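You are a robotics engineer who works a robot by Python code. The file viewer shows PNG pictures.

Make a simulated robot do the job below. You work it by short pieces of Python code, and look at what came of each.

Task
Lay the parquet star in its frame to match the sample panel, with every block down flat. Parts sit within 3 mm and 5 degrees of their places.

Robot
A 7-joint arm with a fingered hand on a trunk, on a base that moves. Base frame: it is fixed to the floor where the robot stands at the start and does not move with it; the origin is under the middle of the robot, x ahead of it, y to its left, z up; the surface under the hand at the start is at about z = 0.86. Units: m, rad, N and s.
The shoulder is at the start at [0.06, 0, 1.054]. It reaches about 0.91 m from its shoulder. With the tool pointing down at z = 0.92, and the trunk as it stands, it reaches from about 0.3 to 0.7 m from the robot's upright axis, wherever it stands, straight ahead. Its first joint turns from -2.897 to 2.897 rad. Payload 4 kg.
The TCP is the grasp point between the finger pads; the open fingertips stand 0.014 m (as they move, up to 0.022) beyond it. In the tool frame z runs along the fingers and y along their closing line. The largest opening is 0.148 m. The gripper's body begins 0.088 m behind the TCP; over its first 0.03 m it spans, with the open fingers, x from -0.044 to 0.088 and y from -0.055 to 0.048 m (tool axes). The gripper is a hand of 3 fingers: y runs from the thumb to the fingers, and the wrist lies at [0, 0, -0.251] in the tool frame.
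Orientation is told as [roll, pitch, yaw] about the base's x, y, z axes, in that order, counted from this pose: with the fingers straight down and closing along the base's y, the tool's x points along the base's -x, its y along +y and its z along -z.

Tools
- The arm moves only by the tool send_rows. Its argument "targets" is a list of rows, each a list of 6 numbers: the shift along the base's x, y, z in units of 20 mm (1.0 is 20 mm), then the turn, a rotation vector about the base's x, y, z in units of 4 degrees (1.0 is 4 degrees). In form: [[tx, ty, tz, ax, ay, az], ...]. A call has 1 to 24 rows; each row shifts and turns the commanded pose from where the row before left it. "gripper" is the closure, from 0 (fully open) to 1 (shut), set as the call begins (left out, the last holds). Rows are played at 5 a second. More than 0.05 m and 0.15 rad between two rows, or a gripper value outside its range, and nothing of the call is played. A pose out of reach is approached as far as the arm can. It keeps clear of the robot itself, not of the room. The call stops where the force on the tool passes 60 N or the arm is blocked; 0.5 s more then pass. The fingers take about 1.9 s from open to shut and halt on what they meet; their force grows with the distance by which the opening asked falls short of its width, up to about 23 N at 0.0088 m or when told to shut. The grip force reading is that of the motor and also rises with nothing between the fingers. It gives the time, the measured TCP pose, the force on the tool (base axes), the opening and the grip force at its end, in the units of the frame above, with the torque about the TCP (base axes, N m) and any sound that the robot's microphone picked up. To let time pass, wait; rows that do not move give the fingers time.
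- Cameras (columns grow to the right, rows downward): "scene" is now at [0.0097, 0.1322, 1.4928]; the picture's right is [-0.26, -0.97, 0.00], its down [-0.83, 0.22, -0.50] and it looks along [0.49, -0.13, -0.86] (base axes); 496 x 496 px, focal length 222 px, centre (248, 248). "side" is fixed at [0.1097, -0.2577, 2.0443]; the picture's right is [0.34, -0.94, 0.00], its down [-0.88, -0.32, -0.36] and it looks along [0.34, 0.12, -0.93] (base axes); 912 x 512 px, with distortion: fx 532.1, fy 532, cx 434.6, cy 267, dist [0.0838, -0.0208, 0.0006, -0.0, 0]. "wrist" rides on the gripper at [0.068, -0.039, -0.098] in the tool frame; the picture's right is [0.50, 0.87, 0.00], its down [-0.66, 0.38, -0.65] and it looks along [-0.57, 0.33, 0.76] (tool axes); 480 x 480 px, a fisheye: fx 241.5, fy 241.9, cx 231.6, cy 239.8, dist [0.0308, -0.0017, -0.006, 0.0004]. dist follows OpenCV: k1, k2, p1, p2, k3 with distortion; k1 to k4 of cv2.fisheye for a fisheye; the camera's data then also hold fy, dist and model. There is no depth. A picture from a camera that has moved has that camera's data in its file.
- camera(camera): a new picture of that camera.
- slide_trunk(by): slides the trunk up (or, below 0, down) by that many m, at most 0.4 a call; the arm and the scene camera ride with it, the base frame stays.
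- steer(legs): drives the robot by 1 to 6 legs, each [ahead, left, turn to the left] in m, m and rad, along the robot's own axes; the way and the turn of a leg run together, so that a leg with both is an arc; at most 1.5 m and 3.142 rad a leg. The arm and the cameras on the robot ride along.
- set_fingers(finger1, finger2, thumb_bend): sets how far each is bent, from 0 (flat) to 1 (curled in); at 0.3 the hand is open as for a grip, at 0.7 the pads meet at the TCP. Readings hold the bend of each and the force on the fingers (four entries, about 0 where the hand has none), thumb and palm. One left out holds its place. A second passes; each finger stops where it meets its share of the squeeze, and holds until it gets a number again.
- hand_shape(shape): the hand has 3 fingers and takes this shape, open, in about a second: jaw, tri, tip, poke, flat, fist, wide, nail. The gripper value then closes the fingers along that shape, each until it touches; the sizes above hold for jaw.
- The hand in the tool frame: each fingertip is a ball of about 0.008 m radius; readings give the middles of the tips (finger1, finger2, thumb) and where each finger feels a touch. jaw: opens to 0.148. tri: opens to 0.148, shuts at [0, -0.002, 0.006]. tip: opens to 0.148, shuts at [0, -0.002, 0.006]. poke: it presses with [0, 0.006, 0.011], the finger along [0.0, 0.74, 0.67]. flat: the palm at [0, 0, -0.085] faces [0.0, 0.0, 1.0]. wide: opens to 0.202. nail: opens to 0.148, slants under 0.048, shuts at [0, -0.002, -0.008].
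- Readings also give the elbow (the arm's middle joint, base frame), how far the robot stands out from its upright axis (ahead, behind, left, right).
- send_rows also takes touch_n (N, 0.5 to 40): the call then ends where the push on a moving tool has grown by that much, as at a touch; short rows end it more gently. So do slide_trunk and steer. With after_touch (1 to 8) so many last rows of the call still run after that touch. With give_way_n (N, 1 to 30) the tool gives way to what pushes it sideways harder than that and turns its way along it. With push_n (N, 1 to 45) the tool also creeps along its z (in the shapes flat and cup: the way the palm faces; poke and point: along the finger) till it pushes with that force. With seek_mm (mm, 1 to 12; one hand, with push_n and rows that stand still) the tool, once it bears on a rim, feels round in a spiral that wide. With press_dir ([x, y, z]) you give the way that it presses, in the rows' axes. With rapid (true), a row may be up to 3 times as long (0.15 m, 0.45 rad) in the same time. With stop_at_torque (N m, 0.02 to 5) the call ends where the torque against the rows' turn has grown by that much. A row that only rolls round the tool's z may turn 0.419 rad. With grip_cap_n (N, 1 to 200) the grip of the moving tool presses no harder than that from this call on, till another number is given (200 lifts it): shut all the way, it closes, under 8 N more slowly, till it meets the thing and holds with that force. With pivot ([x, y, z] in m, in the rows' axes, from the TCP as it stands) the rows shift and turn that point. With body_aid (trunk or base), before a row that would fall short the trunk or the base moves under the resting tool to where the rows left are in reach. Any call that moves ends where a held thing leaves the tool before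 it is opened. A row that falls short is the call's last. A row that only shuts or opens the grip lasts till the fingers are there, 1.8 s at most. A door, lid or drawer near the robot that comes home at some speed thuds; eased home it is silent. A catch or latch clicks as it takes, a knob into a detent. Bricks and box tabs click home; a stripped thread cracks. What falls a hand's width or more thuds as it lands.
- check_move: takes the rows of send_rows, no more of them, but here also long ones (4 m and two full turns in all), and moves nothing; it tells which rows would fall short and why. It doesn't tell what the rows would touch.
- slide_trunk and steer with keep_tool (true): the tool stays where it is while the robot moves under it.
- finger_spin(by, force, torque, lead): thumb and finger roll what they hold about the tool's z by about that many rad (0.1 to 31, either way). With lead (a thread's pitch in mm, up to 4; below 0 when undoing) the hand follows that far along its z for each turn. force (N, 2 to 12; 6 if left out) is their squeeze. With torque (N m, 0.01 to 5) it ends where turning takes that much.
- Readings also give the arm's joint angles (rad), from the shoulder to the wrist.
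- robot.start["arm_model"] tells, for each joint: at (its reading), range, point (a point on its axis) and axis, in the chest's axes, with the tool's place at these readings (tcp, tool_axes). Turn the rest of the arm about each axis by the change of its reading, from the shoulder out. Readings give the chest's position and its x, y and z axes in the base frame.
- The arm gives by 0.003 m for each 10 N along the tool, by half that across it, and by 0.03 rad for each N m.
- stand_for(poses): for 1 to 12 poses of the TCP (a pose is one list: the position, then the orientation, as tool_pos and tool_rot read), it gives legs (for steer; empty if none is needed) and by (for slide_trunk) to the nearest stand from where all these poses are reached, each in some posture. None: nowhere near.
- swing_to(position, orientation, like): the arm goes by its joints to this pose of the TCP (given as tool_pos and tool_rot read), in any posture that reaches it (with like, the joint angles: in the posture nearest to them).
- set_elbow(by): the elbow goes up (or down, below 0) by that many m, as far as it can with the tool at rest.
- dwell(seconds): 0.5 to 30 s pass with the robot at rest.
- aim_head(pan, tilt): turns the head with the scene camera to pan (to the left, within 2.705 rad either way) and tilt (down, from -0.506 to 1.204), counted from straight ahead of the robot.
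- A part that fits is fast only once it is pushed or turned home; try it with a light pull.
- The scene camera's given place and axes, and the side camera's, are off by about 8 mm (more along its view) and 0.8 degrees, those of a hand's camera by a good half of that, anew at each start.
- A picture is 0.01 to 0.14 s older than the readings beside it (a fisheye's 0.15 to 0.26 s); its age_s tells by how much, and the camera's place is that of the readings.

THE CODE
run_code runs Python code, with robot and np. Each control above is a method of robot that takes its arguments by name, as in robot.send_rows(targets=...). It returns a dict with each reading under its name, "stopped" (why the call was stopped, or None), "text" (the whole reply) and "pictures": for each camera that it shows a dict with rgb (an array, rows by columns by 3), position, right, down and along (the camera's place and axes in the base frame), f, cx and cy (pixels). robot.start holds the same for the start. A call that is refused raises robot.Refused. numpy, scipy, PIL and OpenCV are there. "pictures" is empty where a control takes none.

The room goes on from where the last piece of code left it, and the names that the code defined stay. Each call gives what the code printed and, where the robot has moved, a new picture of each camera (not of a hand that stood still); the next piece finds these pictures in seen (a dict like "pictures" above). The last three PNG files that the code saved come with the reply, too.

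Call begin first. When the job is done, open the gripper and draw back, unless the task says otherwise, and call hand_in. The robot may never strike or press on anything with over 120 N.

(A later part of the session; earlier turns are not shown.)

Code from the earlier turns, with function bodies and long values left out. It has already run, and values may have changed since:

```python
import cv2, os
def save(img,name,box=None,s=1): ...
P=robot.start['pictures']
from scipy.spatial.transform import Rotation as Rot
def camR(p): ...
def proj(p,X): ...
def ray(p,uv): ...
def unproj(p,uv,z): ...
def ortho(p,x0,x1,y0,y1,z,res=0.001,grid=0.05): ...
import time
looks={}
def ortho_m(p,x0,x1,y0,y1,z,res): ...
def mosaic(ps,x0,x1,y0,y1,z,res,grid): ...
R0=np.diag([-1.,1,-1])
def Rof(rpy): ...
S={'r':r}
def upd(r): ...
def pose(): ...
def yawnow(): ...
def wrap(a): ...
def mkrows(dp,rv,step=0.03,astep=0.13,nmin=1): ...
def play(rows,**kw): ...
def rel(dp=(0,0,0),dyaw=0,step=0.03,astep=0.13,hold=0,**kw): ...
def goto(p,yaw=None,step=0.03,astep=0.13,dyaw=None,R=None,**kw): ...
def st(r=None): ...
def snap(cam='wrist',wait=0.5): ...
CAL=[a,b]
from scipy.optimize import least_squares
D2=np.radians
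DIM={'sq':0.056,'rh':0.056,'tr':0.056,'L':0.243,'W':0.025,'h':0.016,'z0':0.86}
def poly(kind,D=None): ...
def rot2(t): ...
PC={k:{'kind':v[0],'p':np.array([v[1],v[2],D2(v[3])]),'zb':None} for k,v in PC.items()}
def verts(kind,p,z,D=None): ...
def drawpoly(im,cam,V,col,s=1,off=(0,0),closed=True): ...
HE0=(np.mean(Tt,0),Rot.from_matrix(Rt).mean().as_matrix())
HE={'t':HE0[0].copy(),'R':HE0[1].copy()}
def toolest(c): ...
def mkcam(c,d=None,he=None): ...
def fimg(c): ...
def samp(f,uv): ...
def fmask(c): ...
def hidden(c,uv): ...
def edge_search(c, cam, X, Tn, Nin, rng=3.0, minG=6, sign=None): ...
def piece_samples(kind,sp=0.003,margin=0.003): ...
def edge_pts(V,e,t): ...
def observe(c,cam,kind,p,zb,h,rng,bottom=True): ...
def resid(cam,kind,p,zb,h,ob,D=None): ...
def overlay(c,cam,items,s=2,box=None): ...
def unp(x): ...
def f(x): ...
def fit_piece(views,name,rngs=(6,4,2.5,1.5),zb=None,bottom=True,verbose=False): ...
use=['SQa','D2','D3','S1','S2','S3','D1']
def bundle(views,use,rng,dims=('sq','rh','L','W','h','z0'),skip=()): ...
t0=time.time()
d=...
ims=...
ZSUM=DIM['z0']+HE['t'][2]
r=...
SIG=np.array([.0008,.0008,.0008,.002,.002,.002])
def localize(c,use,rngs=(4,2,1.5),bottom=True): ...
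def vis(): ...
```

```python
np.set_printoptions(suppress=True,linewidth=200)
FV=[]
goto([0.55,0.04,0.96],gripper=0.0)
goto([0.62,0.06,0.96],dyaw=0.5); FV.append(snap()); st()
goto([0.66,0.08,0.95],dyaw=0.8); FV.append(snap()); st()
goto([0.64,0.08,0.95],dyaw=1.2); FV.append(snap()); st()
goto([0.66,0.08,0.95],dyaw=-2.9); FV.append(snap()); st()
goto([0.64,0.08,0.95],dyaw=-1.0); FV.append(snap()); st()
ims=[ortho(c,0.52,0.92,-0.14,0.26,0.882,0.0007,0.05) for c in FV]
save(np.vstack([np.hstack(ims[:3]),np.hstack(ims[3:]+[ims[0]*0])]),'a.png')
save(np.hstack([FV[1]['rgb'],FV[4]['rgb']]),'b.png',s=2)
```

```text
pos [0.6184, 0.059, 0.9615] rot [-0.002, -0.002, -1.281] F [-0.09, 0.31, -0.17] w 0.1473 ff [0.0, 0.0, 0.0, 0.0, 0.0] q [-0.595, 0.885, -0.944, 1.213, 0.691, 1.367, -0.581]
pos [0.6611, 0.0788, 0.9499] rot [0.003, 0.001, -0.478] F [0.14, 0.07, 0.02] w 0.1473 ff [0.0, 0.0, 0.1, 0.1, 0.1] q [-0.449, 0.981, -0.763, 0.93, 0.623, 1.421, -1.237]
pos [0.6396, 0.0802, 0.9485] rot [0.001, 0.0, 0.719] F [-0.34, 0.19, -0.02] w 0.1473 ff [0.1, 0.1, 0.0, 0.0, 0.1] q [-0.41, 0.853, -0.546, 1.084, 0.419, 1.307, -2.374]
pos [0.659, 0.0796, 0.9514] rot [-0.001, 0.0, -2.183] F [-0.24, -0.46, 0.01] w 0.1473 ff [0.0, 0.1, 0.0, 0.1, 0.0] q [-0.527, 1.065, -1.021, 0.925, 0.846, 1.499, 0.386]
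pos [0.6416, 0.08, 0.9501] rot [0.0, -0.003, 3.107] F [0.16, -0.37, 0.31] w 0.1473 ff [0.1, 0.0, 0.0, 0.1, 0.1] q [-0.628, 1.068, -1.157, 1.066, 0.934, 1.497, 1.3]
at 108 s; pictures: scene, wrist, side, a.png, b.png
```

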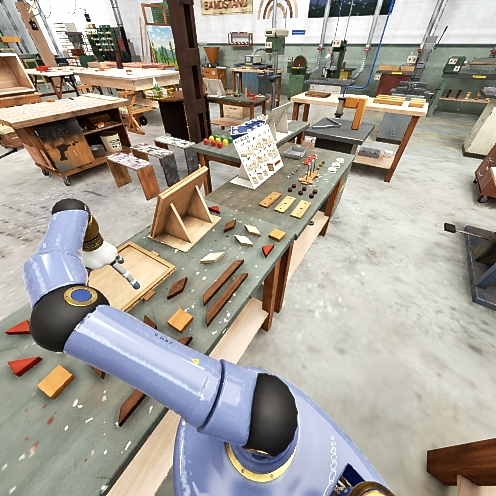

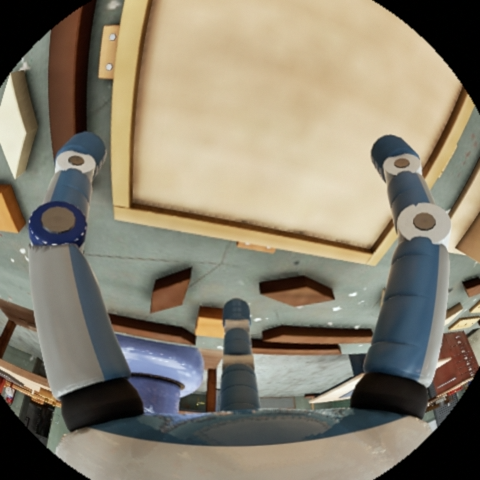

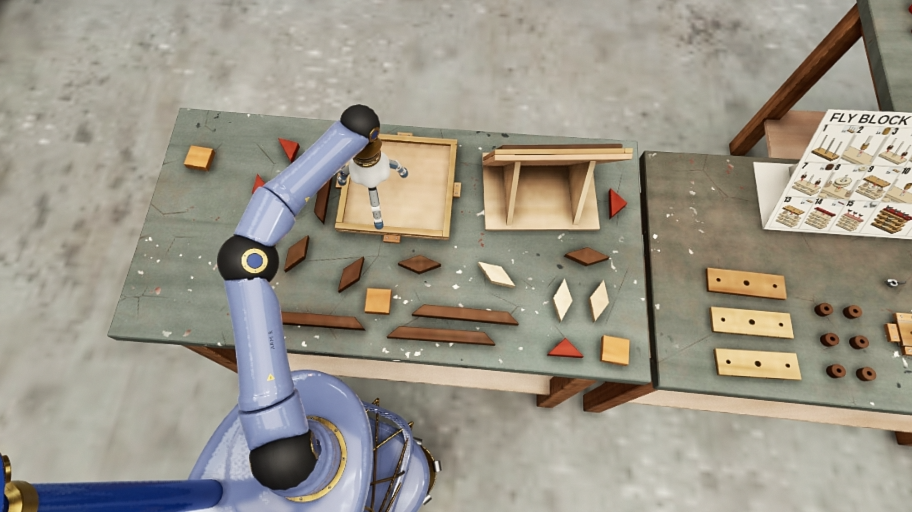

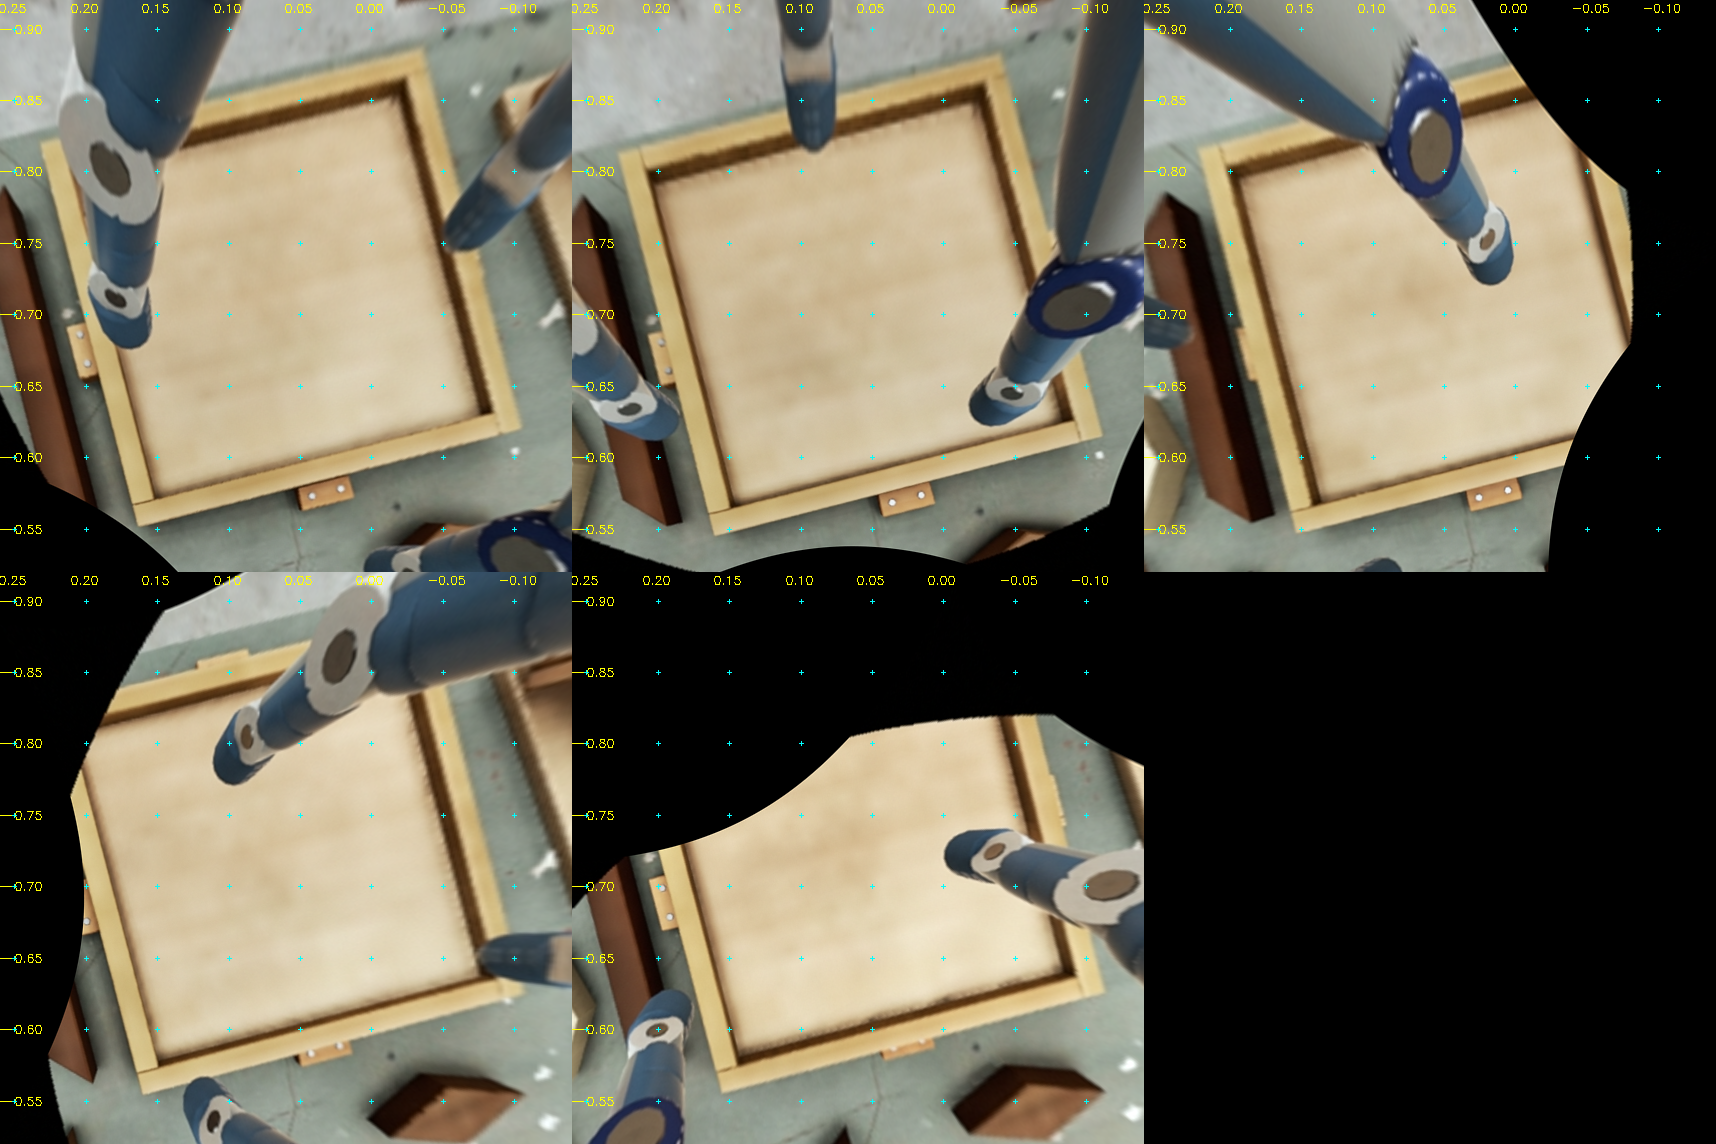

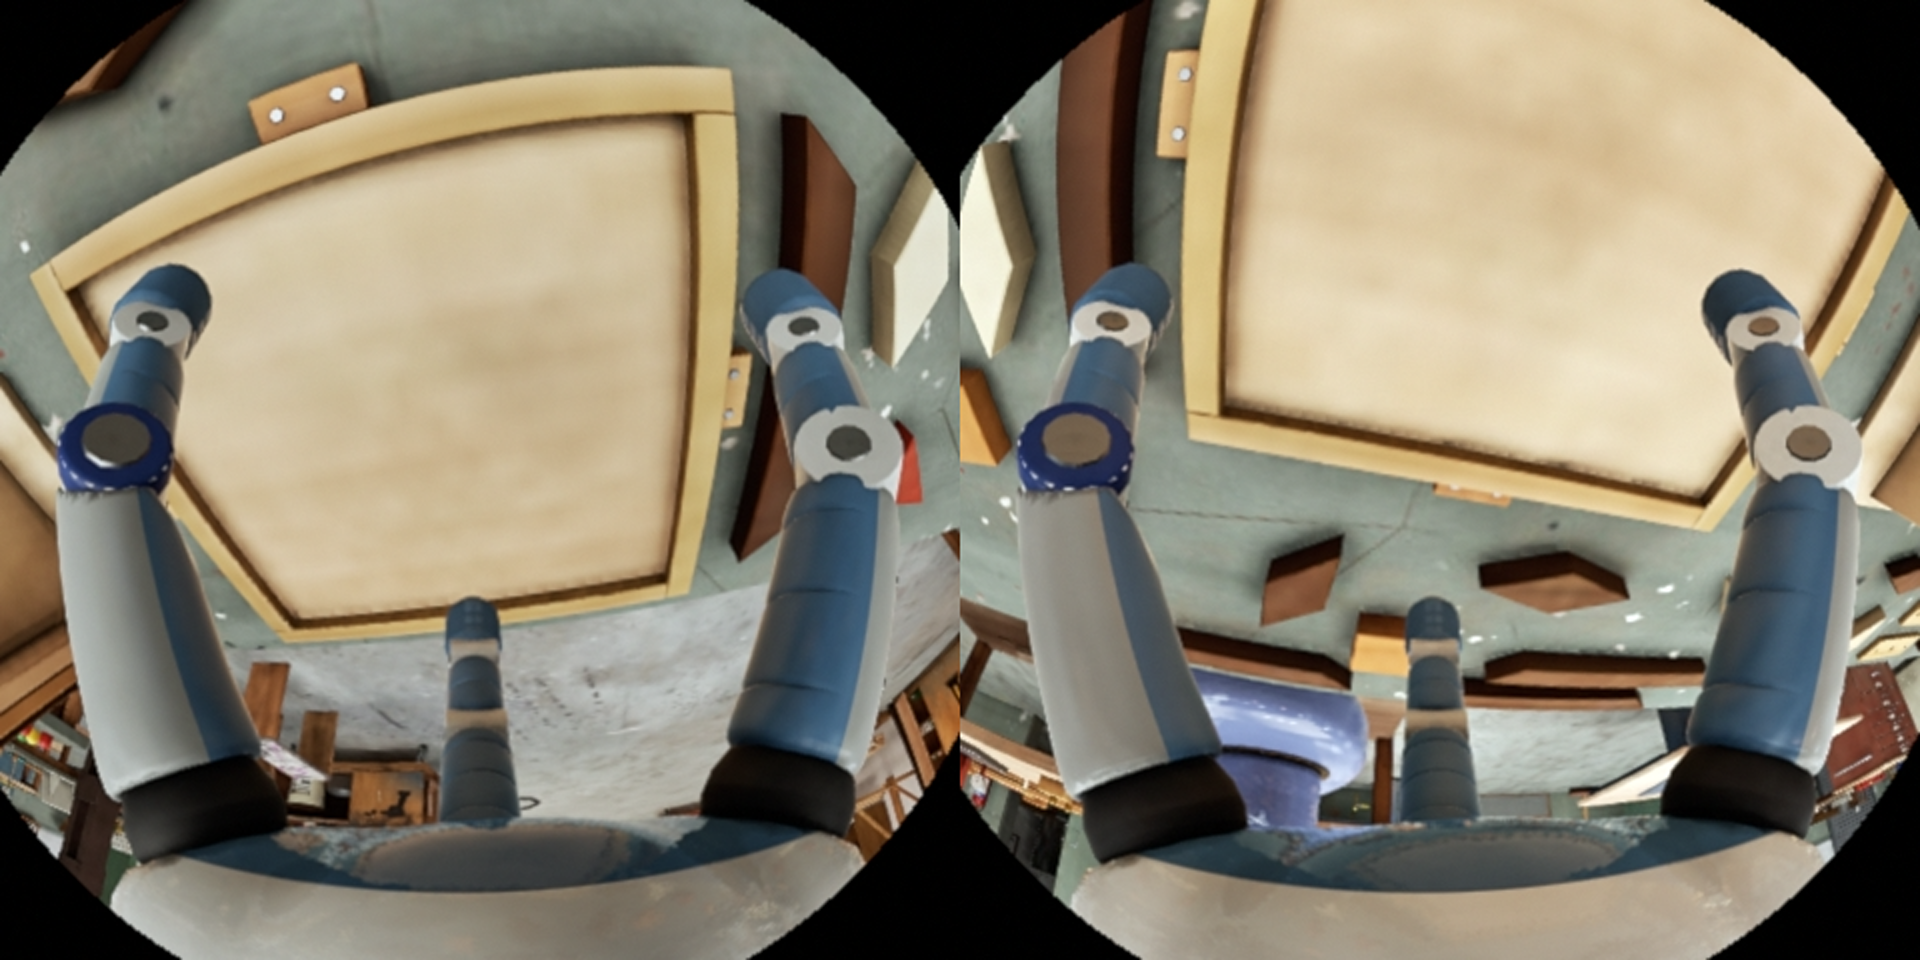

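```python
FR={'x':0.7185,'y':0.0615,'th':D2(14.3),'i':0.122,'o':0.137,'zr':0.880,'zf':0.870}
def fverts(half,z,F=None):
    F=F or FR; V=np.array([[-1,-1],[1,-1],[1,1],[-1,1]])*half@rot2(F['th']).T+[F['x'],F['y']]; return np.c_[V,np.full(4,z)]
FE=np.repeat(np.arange(4),40); FTt=np.tile(np.linspace(0.03,0.97,40),4)
FK={'it':('i','zr'),'ot':('o','zr'),'ib':('i','zf')}
def fobserve(c,cam,rng,kinds=('it','ot'),occl=None):
    out={}
    for k in kinds:
        X,T,N=edge_pts(fverts(FR[FK[k][0]],FR[FK[k][1]]),FE,FTt)
        sign={'it':[-1,-1,-1],'ot':[1,0.4,-0.7],'ib':[1,1,1]}[k]
        m,n,ok,g=edge_search(c,cam,X,T,N,rng,sign=sign)
        v=cam['position']-X; dist=np.linalg.norm(v,axis=1); ok&=(-v@cam['along'])/dist>0.45
        inward=(v*N).sum(1)/v[:,2]
        if k=='it': ok&=inward>0.15
        if k=='ib': ok&=inward>0.35
        if k=='ot': ok&=inward>-0.02
        if occl is not None: ok&=~occl(X,cam)
        out[k]=(FE[ok],FTt[ok],m[ok],n[ok])
    return out
def fresid(cam,ob,F=None):
    F=F or FR; o=[np.zeros(0)]
    for k,(e,t,m,n) in ob.items():
        if len(e): X,_,_=edge_pts(fverts(F[FK[k][0]],F[FK[k][1]],F),e,t); o.append(((proj(cam,X)-m)*n).sum(1)*(0.5 if k=='ib' else 1))
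    return np.concatenate(o)
def fit_frame(views,keys,rngs=(6,4,2.5,1.5),kinds=('it','ot','ib'),use=()):
    nv=len(views)
    for rng in rngs:
        cams=[mkcam(c) for c in views]; obs=[fobserve(c,cam,rng,kinds) for c,cam in zip(views,cams)]
        pob=[{n:observe(c,cam,PC[n]['kind'],PC[n]['p'],DIM['z0'],DIM['h'],rng) for n in use} for c,cam in zip(views,cams)]
        def f(x):
            F=dict(FR); F.update(zip(keys,x)); d=x[len(keys):].reshape(-1,6); o=[]
            for v,c in enumerate(views):
                cam=mkcam(c,d[v]); o.append(fresid(cam,obs[v],F)); o+=[resid(cam,PC[n]['kind'],PC[n]['p'],DIM['z0'],DIM['h'],ob) for n,ob in pob[v].items()]
            return np.concatenate(o+[(d/SIG).ravel()*1.0])
        s=least_squares(f,np.r_[[FR[k] for k in keys],np.ravel([c.get('d',np.zeros(6)) for c in views])],x_scale=0.001,loss='soft_l1',f_scale=max(0.3,rng/5),max_nfev=20)
        FR.update(zip(keys,s.x)); d=s.x[len(keys):].reshape(-1,6)
        for v,c in enumerate(views): c['d']=d[v].copy()
    print({k:round(float(v*1000 if k!='th' else np.degrees(v)),2) for k,v in FR.items()},np.median(np.abs(s.fun)),len(s.fun)); print((d*1000).round(1))
fit_frame(FV,list(FR),use=('D2','D3'))
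ims=[overlay(c,mkcam(c),[(fverts(FR['i'],FR['zr']),(0,255,0)),(fverts(FR['o'],FR['zr']),(255,0,0)),(fverts(FR['i'],FR['zf']),(0,0,255))]) for c in (FV[1],FV[4])]
save(np.hstack(ims),'a.png')
```

```text
{'x': 718.08, 'y': 58.67, 'th': 14.9, 'i': 121.84, 'o': 137.47, 'zr': 881.32, 'zf': 872.72} 0.09731890387408432 1638
[[-1.5  0.2  0.1 -0.1  0.7  0. ]
 [-1.3  1.  -0.1  0.6  0.2 -1. ]
 [-1.8  1.1  0.4 -1.   0.1 -1.8]
 [-0.8  1.7  0.1 -0.5  0.4  0.8]
 [-0.9  1.5  0.1 -2.7  0.1  0.3]]
at 108 s; pictures: a.png
```

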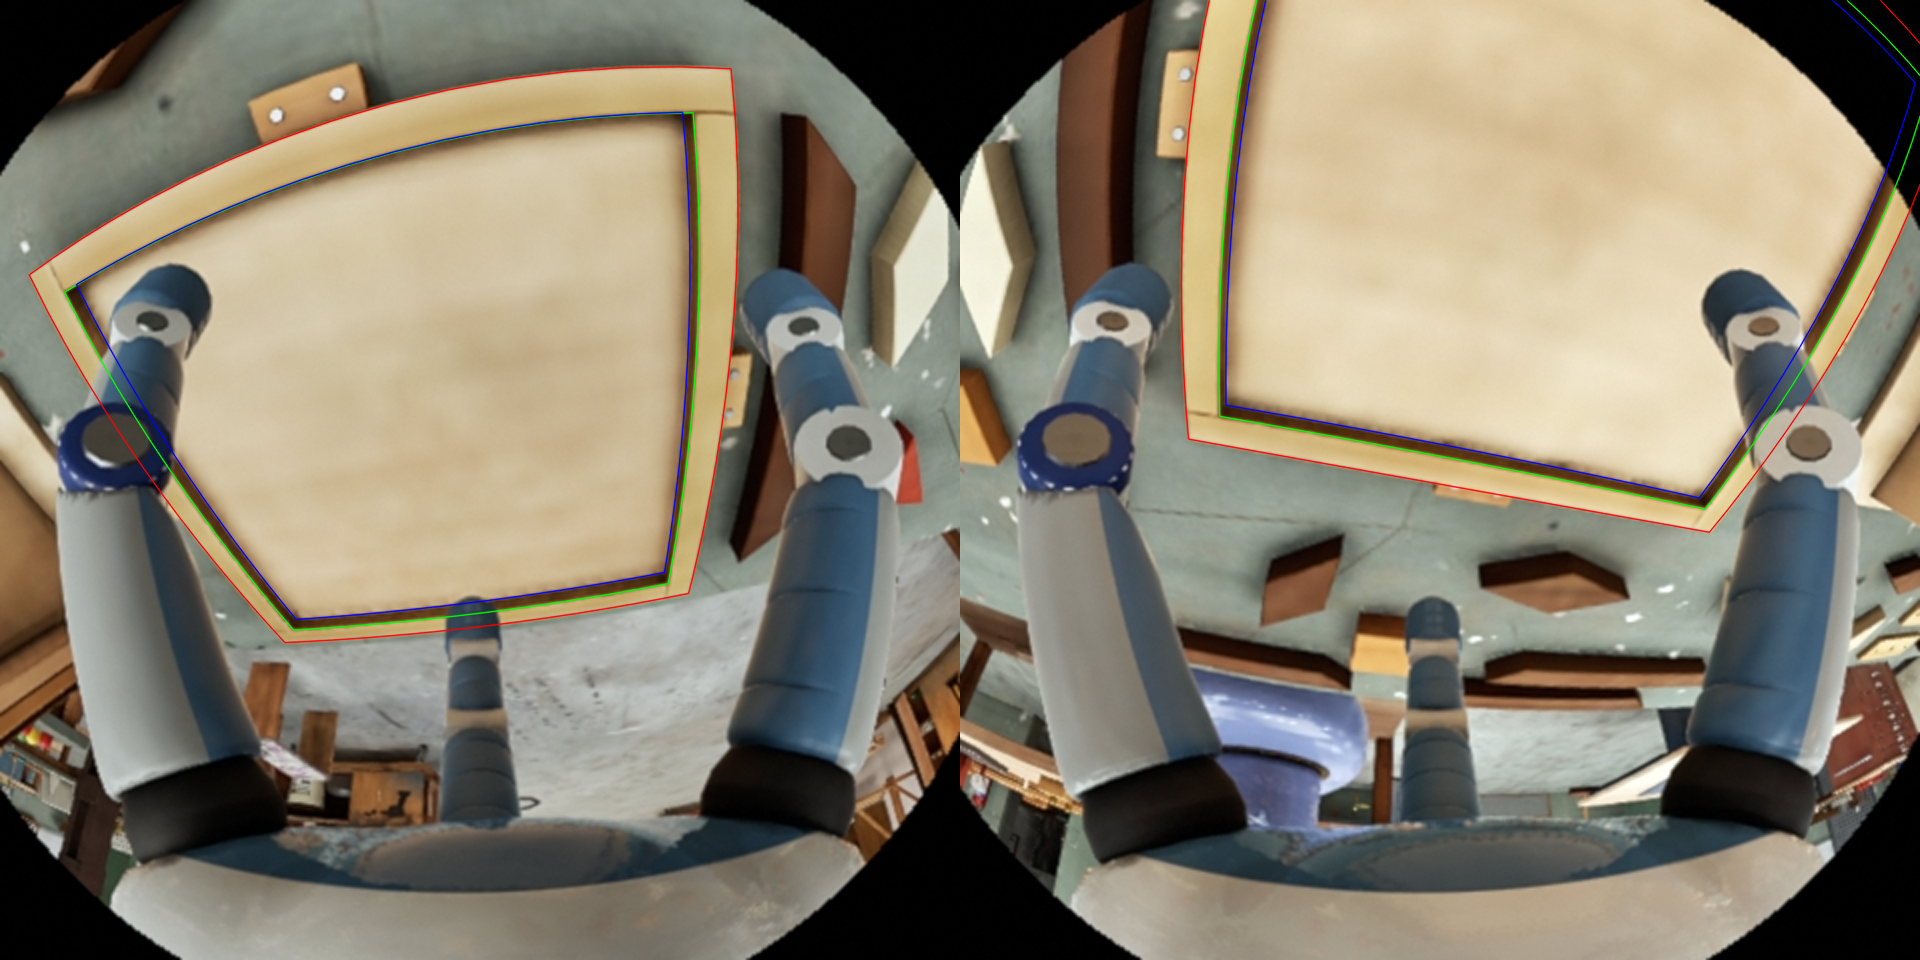

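```python
DIM.update(sq=0.055,rh=0.05465,tr=0.05435,L=0.2409,W=0.025,h=0.018)
def fmask(c):
    if 'fm2' in c: return c['fm2']
    im=c['rgb'].astype(int)
    if c.get('model')!='fisheye':
        c['fm2']=np.zeros(im.shape[:2],bool); return c['fm2']
    blue=(((im[...,2]-im[...,0])>14)&((im[...,2]-im[...,1])>3)).astype(np.uint8)
    blue=cv2.morphologyEx(blue,cv2.MORPH_OPEN,np.ones((3,3),np.uint8))
    K=lambda n: cv2.getStructuringElement(cv2.MORPH_ELLIPSE,(n,n))
    m=cv2.dilate(blue,K(5))
    cam=dict(c,position=HE['t'],right=HE['R'][:,0],down=HE['R'][:,1],along=HE['R'][:,2])
    T=c['tips']; rr=np.hypot(T[:,0],T[:,1]); rs=[0.02,0.026,0.038,0.067,0.082]
    for k,px,dx,dy,bx in((2,[106,97,79,47,57],[184,171,152,97,75],[205,200,191,170,160],100),(0,[374,382,398,431,423],[302,320,339,389,401],[196,189,182,168,163],388)):
        P1=(int(np.interp(rr[k],rs,px)),223); D=(int(np.interp(rr[k],rs,dx)),int(np.interp(rr[k],rs,dy)))
        cv2.circle(m,P1,33,1,-1); cv2.line(m,(P1[0]+(4 if k==2 else -4),262),(bx,400),1,78); cv2.line(m,P1,D,1,46)
    u=proj(cam,T[1]); cv2.line(m,(int(u[0]),int(u[1])+14),(238,410),1,38)
    m[400:]=1
    yy,xx=np.mgrid[:480,:480]; m[np.hypot(xx-231.6,yy-239.8)>262]=1; m[:3]=1; m[:,:3]=1; m[:,-3:]=1
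    c['fm2']=m>0; return c['fm2']
# grips: (angle of tool +y in the block's frame, hand centre in the block's frame, tip radius)
GR={'rh':[(np.pi/2,(0,0.00255),0.0315),(-np.pi/2,(0,-0.00255),0.0315)],
    'tr':[(np.pi/2,(0,0.0164),0.0244)],
    'sq':[(k*np.pi/2,tuple(rot2(k*np.pi/2)@[0.004,0]),0.041) for k in range(4)],
    'st':[(np.pi/2,(0,0.0068),0.0273),(-np.pi/2,(0,-0.0068),0.0273)]}
def grip_pose(p,g,off=(0,0)):
    return p[:2]+rot2(p[2])@(np.array(g[1])+off), wrap(p[2]+g[0]-np.pi/2)
def gval(r): return float(np.clip(1-(2*r-0.016)/0.148,0,1))
def q7_after(p,yaw):
    # predicted last joint after going to p, yaw; picks the turn that keeps it in range
    r=S['r']; b=np.array(r['robot x, y, heading'][:2])+0.06*np.array([np.cos(r['robot x, y, heading'][2]),np.sin(r['robot x, y, heading'][2])])
    az=lambda q: np.arctan2(q[1]-b[1],q[0]-b[0])
    daz=wrap(az(p)-az(r['tool_pos'])); d=wrap(yaw-yawnow()); q7=r['joint angles'][6]
    return min([(abs(q7-(d+k*2*np.pi)+daz),d+k*2*np.pi,q7-(d+k*2*np.pi)+daz) for k in(-1,0,1)])[1:]
def travel(p,yaw,**kw):
    d,q=q7_after(p,yaw); return goto(p,dyaw=d,**kw)
def show(c,names,s=2,box=None,mask=False,extra=()):
    im=overlay(c,mkcam(c),[(verts(PC[k]['kind'],PC[k]['p'],(PC[k]['zb'] or DIM['z0'])+DIM['h']),(0,255,0)) for k in names]+list(extra),s,box)
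    if mask:
        b=box or (0,0,480,480); m=cv2.resize(fmask(c)[b[1]:b[3],b[0]:b[2]].astype(np.uint8),None,fx=s,fy=s,interpolation=0)>0; im[m]=im[m]*0.7+np.array([70,0,0])
    return im
g=GR['rh'][0]; xy,yaw=grip_pose(PC['D2']['p'],g); print(xy,yaw,q7_after(xy,yaw))
travel([*xy,0.93],yaw,gripper=gval(g[2]+0.012)); c=snap(); st(); print(c['tips'])
fit_piece([c],'D2',verbose=True)
save(show(c,['D2'],mask=True),'a.png')
```

```text
[0.45773321 0.07714754] -0.2161442552700259 (np.float64(2.9600410519095597), np.float64(-1.6069539142563272))
pos [0.4573, 0.0795, 0.9296] rot [-0.001, -0.006, -0.225] F [0.02, 0.23, -0.24] w 0.0708 ff [0.0, 0.0, 0.1, 0.0, 0.0] q [-0.831, 0.393, -0.759, 1.983, 0.344, 0.892, -1.454]
[[ 0.038   0.0208  0.0059]
 [-0.0374  0.0227  0.0065]
 [ 0.0005 -0.0433  0.0058]]
D2 [457.7  75.2] -12.6 moved [0.5 0.6] (90, 0.22)
at 114 s; pictures: scene, wrist, side, a.png
```

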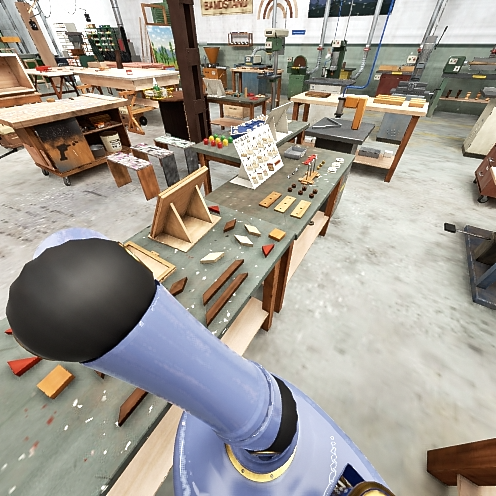

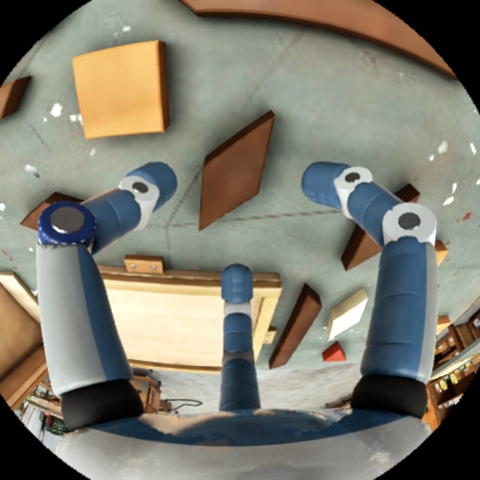

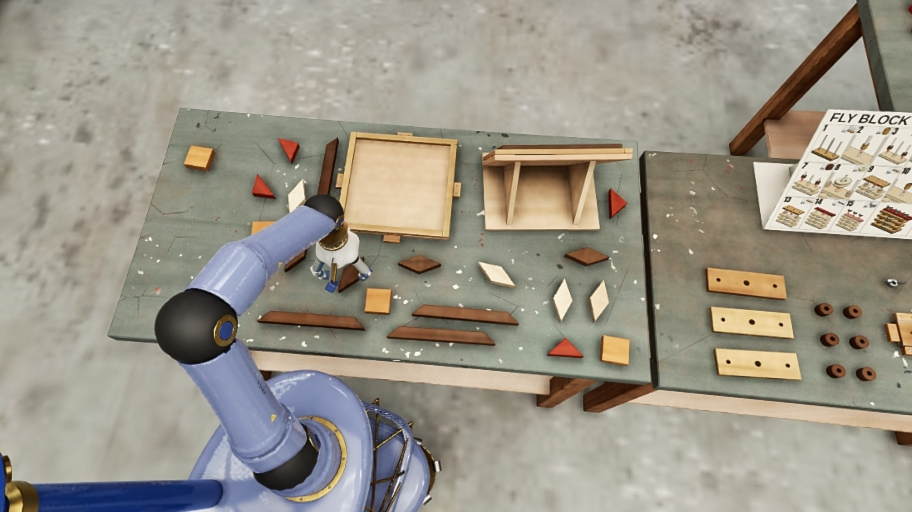

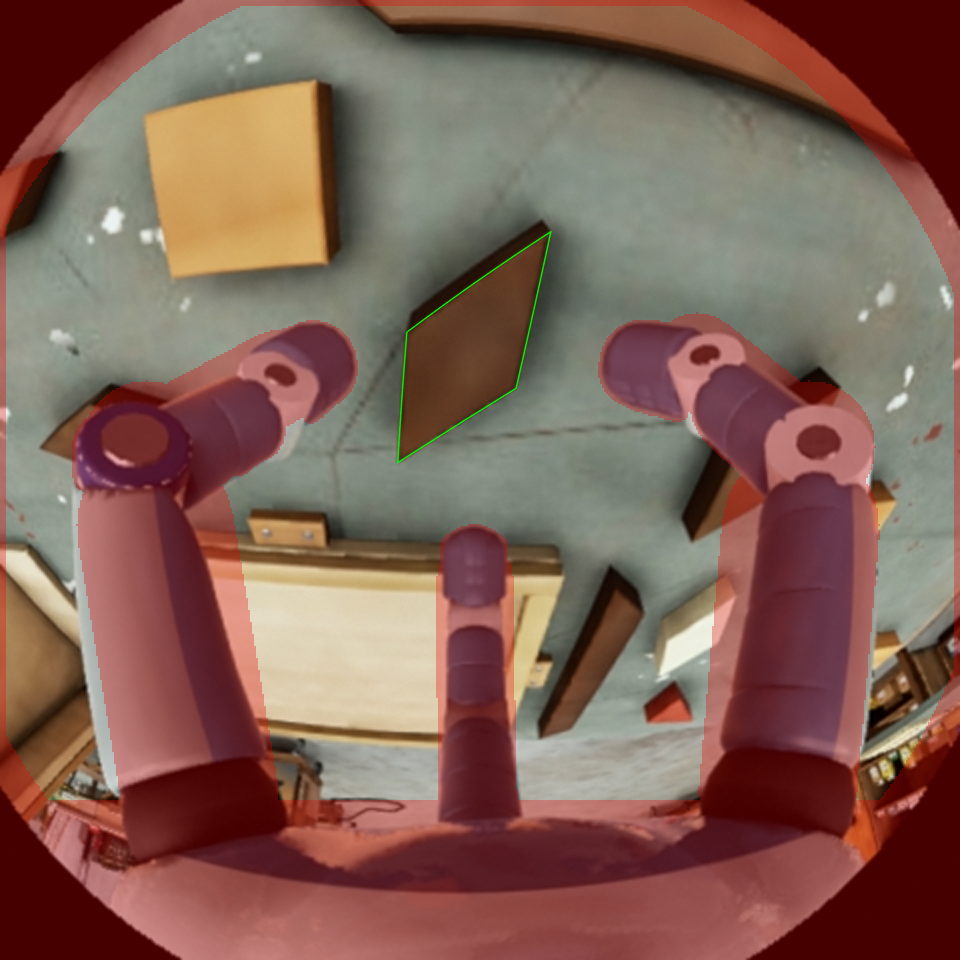

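```python
def tyaw(R): return Rot.from_matrix(R@R0).as_euler('xyz')[2]
def fit_rigid(c,kind,T0,rngs=(6,4,2.5,1.5),free=6,bottom=True,sig=(.004,.004,.004,.06,.06,.1)):
    # block pose in the tool frame; T0=(R,t): block frame (origin on its bottom, z up) -> tool
    R,t=T0; h=DIM['h']
    def camof(R,t):
        Rc=R.T@HE['R']; return dict(c,position=R.T@(HE['t']-t),right=Rc[:,0],down=Rc[:,1],along=Rc[:,2])
    ctr=np.array([0,0,h]); Z=np.zeros(3)
    def app(x):
        R2=Rot.from_rotvec(x[3:]).as_matrix()@T0[0]; return R2,T0[1]+T0[0]@ctr+x[:3]-R2@ctr
    x=np.zeros(6)
    for i,rng in enumerate(rngs):
        ob=observe(c,camof(*app(x)),kind,Z,0,h,rng,bottom)
        sg=np.array(sig)*([1,1,.15,.1,.1,1] if i==0 else 1)
        s=least_squares(lambda x:np.r_[resid(camof(*app(x)),kind,Z,0,h,ob),x/sg],x,x_scale=[.001]*3+[.02]*3,loss='cauchy',f_scale=max(0.4,rng/4)); x=s.x
    R,t=app(x); cam=camof(R,t)
    return (R,t),(len(s.fun)-6,round(float(np.median(np.abs(s.fun[:-6]))),2)),cam
def world2tool(c,p,zb):
    cam=mkcam(c); Rw=Rot.from_euler('z',p[2]).as_matrix(); return cam['tR'].T@Rw,cam['tR'].T@(np.r_[p[:2],zb]-cam['tp'])
def tool2world(c,T):
    cam=mkcam(c); R=cam['tR']@T[0]; t=cam['tp']+cam['tR']@T[1]; e=Rot.from_matrix(R).as_euler('xyz'); return np.r_[t[:2],e[2]],t[2],e[:2]
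def tdesc(T):
    e=Rot.from_matrix(R0@T[0]).as_euler('xyz'); return 'in hand t=%s rpy=%s'%((T[1]*1000).round(1),np.degrees(e).round(1))
def showheld(c,kind,cam,s=3,box=(100,90,400,350)):
    Z=np.zeros(3); im=overlay(c,cam,[(verts(kind,Z,DIM['h']),(0,255,0)),(verts(kind,Z,0),(255,0,255))],s,box)
    return im
def align(c,name,g,z,off=(0,0),**kw):
    cam=mkcam(c); xy,yaw=grip_pose(PC[name]['p'],g,off); dp=np.r_[xy,z]-cam['tp']; dy=wrap(yaw-tyaw(cam['tR']))
    print('  align',(dp*1000).round(1),np.degrees(dy).round(1)); return rel(dp,dy,**kw)
ZT=DIM['z0']+DIM['h']
align(c,'D2',g,ZT+0.003,step=0.012); c=snap(); st(); fit_piece([c],'D2',verbose=True)
cam=mkcam(c); print(cam['tp'],grip_pose(PC['D2']['p'],g))
T0=world2tool(c,PC['D2']['p'],DIM['z0']); print(tdesc(T0))
im1=show(c,['D2'],3,(100,90,400,350))
camt=dict(c,position=HE['t'],right=HE['R'][:,0],down=HE['R'][:,1],along=HE['R'][:,2])
for tip in c['tips']:
    u=(proj(camt,tip)+0.5-[100,90])*3; cv2.circle(im1,(int(u[0]),int(u[1])),int(3*243*0.008/np.linalg.norm(tip-HE['t'])),(255,255,0),1)
r=play([[0]*6]*3,gripper=1.0,grip_cap_n=5); print(r['text'])
c=snap(); st(); print(c['tips']); T1,q,cm=fit_rigid(c,'rh',T0); print(tdesc(T1),q); im2=showheld(c,'rh',cm)
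rel([0,0,0.02],step=0.006); c=snap(); st(); print(c['tips']); T2,q,cm=fit_rigid(c,'rh',T1); print(tdesc(T2),q); im3=showheld(c,'rh',cm)
save(np.hstack([im1,im2,im3]),'a.png',s=0.75)
```

```text
align [  1.   -1.4 -46.5] 0.3
pos [0.4577, 0.077, 0.8826] rot [0.006, 0.002, -0.217] F [0.12, 0.05, 0.08] w 0.0708 ff [0.0, 0.1, 0.1, 0.0, 0.0] q [-0.77, 0.485, -0.705, 2.021, 0.449, 0.791, -1.557]
D2 [457.6  74.8] -12.6 moved [-0.1 -0.5] (85, 0.22)
[0.457899   0.07690492 0.88234577] (array([0.45818962, 0.07725849]), np.float64(-0.21972806141681023))
in hand t=[-0.2 -2.3 20.6] rpy=[-0.3 -0.1 -0.1]
clock: 117.3
tool_pos: [0.4577, 0.077, 0.8826]
tool_rot: [0.006, 0.002, -0.217]
force: [-0.7, 0.9, 0.4]
mean force: [0.02, -0.06, 0.08]
moment: [0.02, 0.0, 0.02]
gripper_width: 0.042
grip_force: 4.8
shape: jaw
bend: [0.59, 0.59, 0.58]
finger forces: [3.3, 3.7, 0.0, 0.0, 5.9, 0.0]
fingertips: [[0.0258, 0.0155, 0.0061], [-0.0241, 0.0152, 0.0054], [0.0007, -0.03, 0.0053]]
touch: [[0.0223, 0.0086, 0.006], [-0.0223, 0.0101, 0.0053], [-0.0004, -0.0238, 0.0059]]
joint angles: [-0.77, 0.487, -0.705, 2.021, 0.449, 0.791, -1.555]
elbow: [0.2069, 0.1103, 1.3385]
joints allow a turn about the tool's z of: [5.236, -2.793]
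trunk travel left (down, up): [-0.489, 0.101]
robot x, y, heading: [-0.0038, 0.0009, 0.006]
stands out: [0.525, 0.285, 0.334, 0.261]
chest position: [0.0011, -0.0001, 1.0532]
chest axes: [[1.0, 0.0, -0.0001], [0.0, 1.0, -0.0001], [0.0001, 0.0001, 1.0]]
head pan, tilt: [-0.752, 0.75]
pos [0.4578, 0.077, 0.8826] rot [0.006, 0.002, -0.217] F [-0.12, 0.04, 0.08] w 0.0419 ff [3.2, 3.7, 0.1, 0.0, 6.0] q [-0.77, 0.487, -0.705, 2.021, 0.449, 0.791, -1.555]
[[ 0.0258  0.0155  0.0061]
 [-0.0241  0.0152  0.0054]
 [ 0.0007 -0.03    0.0053]]
in hand t=[-0.2 -3.  21.5] rpy=[0.1 0.2 1. ] (73, 0.13)
pos [0.459, 0.0788, 0.9026] rot [0.006, 0.002, -0.217] F [-0.15, -0.37, -0.26] w 0.0423 ff [3.2, 3.6, 0.1, 0.0, 6.6] q [-0.792, 0.447, -0.728, 2.002, 0.403, 0.84, -1.518]
[[ 0.0251  0.0148  0.0041]
 [-0.0254  0.0144  0.005 ]
 [ 0.0007 -0.03    0.0053]]
in hand t=[-0.1 -3.2 21.5] rpy=[0.1 0.3 0. ] (73, 0.1)
at 120 s; pictures: scene, wrist, side
```

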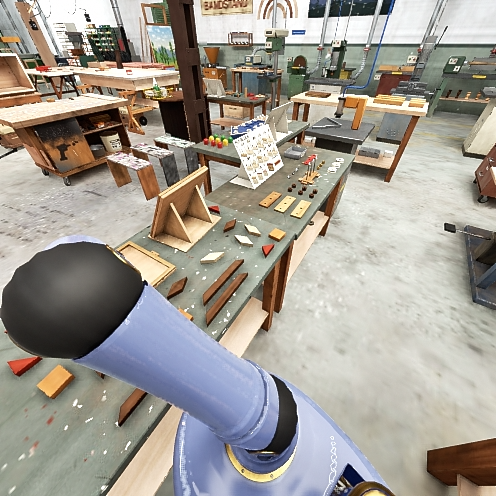

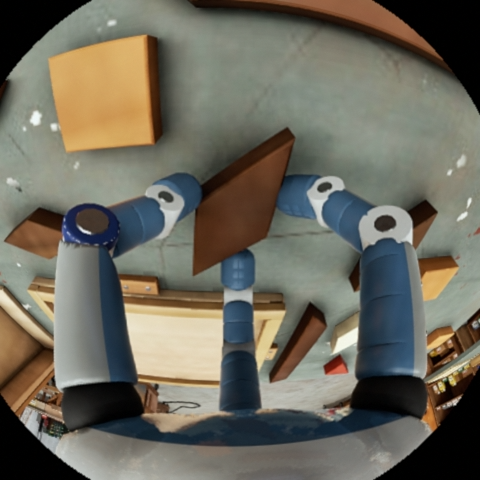

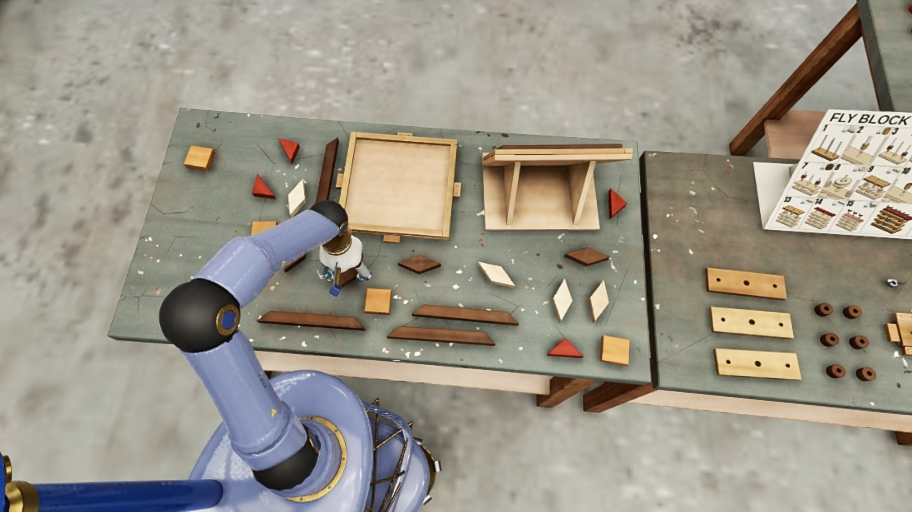

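```python
TH=D2(14.9); NV=np.array([np.cos(TH),np.sin(TH)]); TV=np.array([-np.sin(TH),np.cos(TH)])
nt=lambda p: np.stack([np.asarray(p)[...,:2]@NV,np.asarray(p)[...,:2]@TV],-1)
xy_=lambda n,t: n*NV+t*TV
def tri(obs):
    A=np.zeros((3,3)); b=np.zeros(3)
    for c,uv in obs:
        d=ray(c,uv)[0]; M_=np.eye(3)-np.outer(d,d); A+=M_; b+=M_@c['position']
    return np.linalg.solve(A,b)
sc=P['scene']; sd=P['side']
print('leg feet',nt(unproj(sc,[(186,358),(322,278)],0)), nt(unproj(looks[0.6],[(232,426),(222,423)],0)), nt(unproj(sd,[(538,406),(585,411)],0)))
for z in(0.05,0.1,0.15): print('wheel',z,unproj(sd,[(441,470),(432,490),(410,418),(395,410)],z).round(3), unproj(mkcam(dict(P['wrist'],tool=(np.array(robot.start['tool_pos']),R0))),[(235,40),(245,75),(290,108),(320,108)],z).round(3))
S3_=lambda u,v:(100+u/3,90+v/3); S4_=lambda u,v:(40+u/4,50+v/4)
for nm,a_,b_ in [('topL',(1186,207),(972,207)),('topR',(1596,203),(1214,108)),('topLfront',(1187,178),(960,182)),('baseNL',(1157,418),(964,482)),('baseNR',(1499,416),(1160,381)),('ribRtop',(1478,215),(1122,186)),('ribRfoot',(1430,400),(1116,392))]:
    X=tri([(sd,S3_(*a_)),(sc,S4_(*b_))]); print(nm,nt(X).round(3),X[2].round(3))
print('bench corners',nt(unproj(sd,[S3_(238,54),S3_(1612,155),S3_(1650,872),S3_(23,737)],0.8617)).round(3))
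print({k:tuple(nt(v['p']).round(3)) for k,v in PC.items()}); print(nt([FR['x'],FR['y']]))
save(np.hstack([im1,im2,im3])[::1],'g.png')
```

```text
leg feet [[ 0.31801859  0.39975275]
 [ 0.31458679 -0.64743562]] [[0.31889609 0.37388178]
 [0.31260579 0.43074635]] [[ 0.31166569 -0.63792416]
 [ 0.31100959 -0.80954324]]
wheel 0.05 [[ 0.134 -0.272  0.05 ]
 [ 0.065 -0.265  0.05 ]
 [ 0.257 -0.11   0.05 ]
 [ 0.264 -0.049  0.05 ]] [[ 0.136 -0.256  0.05 ]
 [ 0.253 -0.135  0.05 ]
 [ 0.271  0.126  0.05 ]
 [ 0.183  0.247  0.05 ]]
wheel 0.1 [[ 0.133 -0.272  0.1  ]
 [ 0.066 -0.265  0.1  ]
 [ 0.253 -0.113  0.1  ]
 [ 0.261 -0.054  0.1  ]] [[ 0.14  -0.255  0.1  ]
 [ 0.253 -0.139  0.1  ]
 [ 0.269  0.111  0.1  ]
 [ 0.185  0.228  0.1  ]]
wheel 0.15 [[ 0.133 -0.272  0.15 ]
 [ 0.067 -0.264  0.15 ]
 [ 0.25  -0.117  0.15 ]
 [ 0.257 -0.059  0.15 ]] [[ 0.145 -0.253  0.15 ]
 [ 0.252 -0.142  0.15 ]
 [ 0.268  0.097  0.15 ]
 [ 0.187  0.208  0.15 ]]
topL [ 0.639 -0.345] 1.121
topR [ 0.661 -0.613] 1.126
topLfront [ 0.655 -0.343] 1.133
baseNL [ 0.599 -0.349] 0.878
baseNR [ 0.621 -0.619] 0.885
ribRtop [ 0.685 -0.553] 1.068
ribRfoot [ 0.63  -0.566] 0.885
bench corners [[ 0.881  0.472]
 [ 0.888 -0.725]
 [ 0.275 -0.725]
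 [ 0.269  0.469]]
{'SQa': (np.float64(0.401), np.float64(-0.116)), 'SQb': (np.float64(0.548), np.float64(0.182)), 'SQc': (np.float64(0.737), np.float64(0.385)), 'SQd': (np.float64(0.334), np.float64(-0.653)), 'D1': (np.float64(0.502), np.float64(0.09)), 'D2': (np.float64(0.461), np.float64(-0.045)), 'D3': (np.float64(0.5), np.float64(-0.201)), 'D4': (np.float64(0.554), np.float64(-0.592)), 'C1': (np.float64(0.646), np.float64(0.12)), 'C2': (np.float64(0.489), np.float64(-0.383)), 'C3': (np.float64(0.439), np.float64(-0.536)), 'C4': (np.float64(0.446), np.float64(-0.618)), 'T1': (np.float64(0.778), np.float64(0.176)), 'T2': (np.float64(0.672), np.float64(0.203)), 'T3': (np.float64(0.31), np.float64(-0.542)), 'T4': (np.float64(0.698), np.float64(-0.65)), 'S1': (np.float64(0.345), np.float64(0.026)), 'S2': (np.float64(0.334), np.float64(-0.267)), 'S3': (np.float64(0.388), np.float64(-0.317)), 'S4': (np.float64(0.707), np.float64(0.058))}
[ 0.70901906 -0.1279444 ]
at 120 s; pictures: none, as the robot has not moved
```

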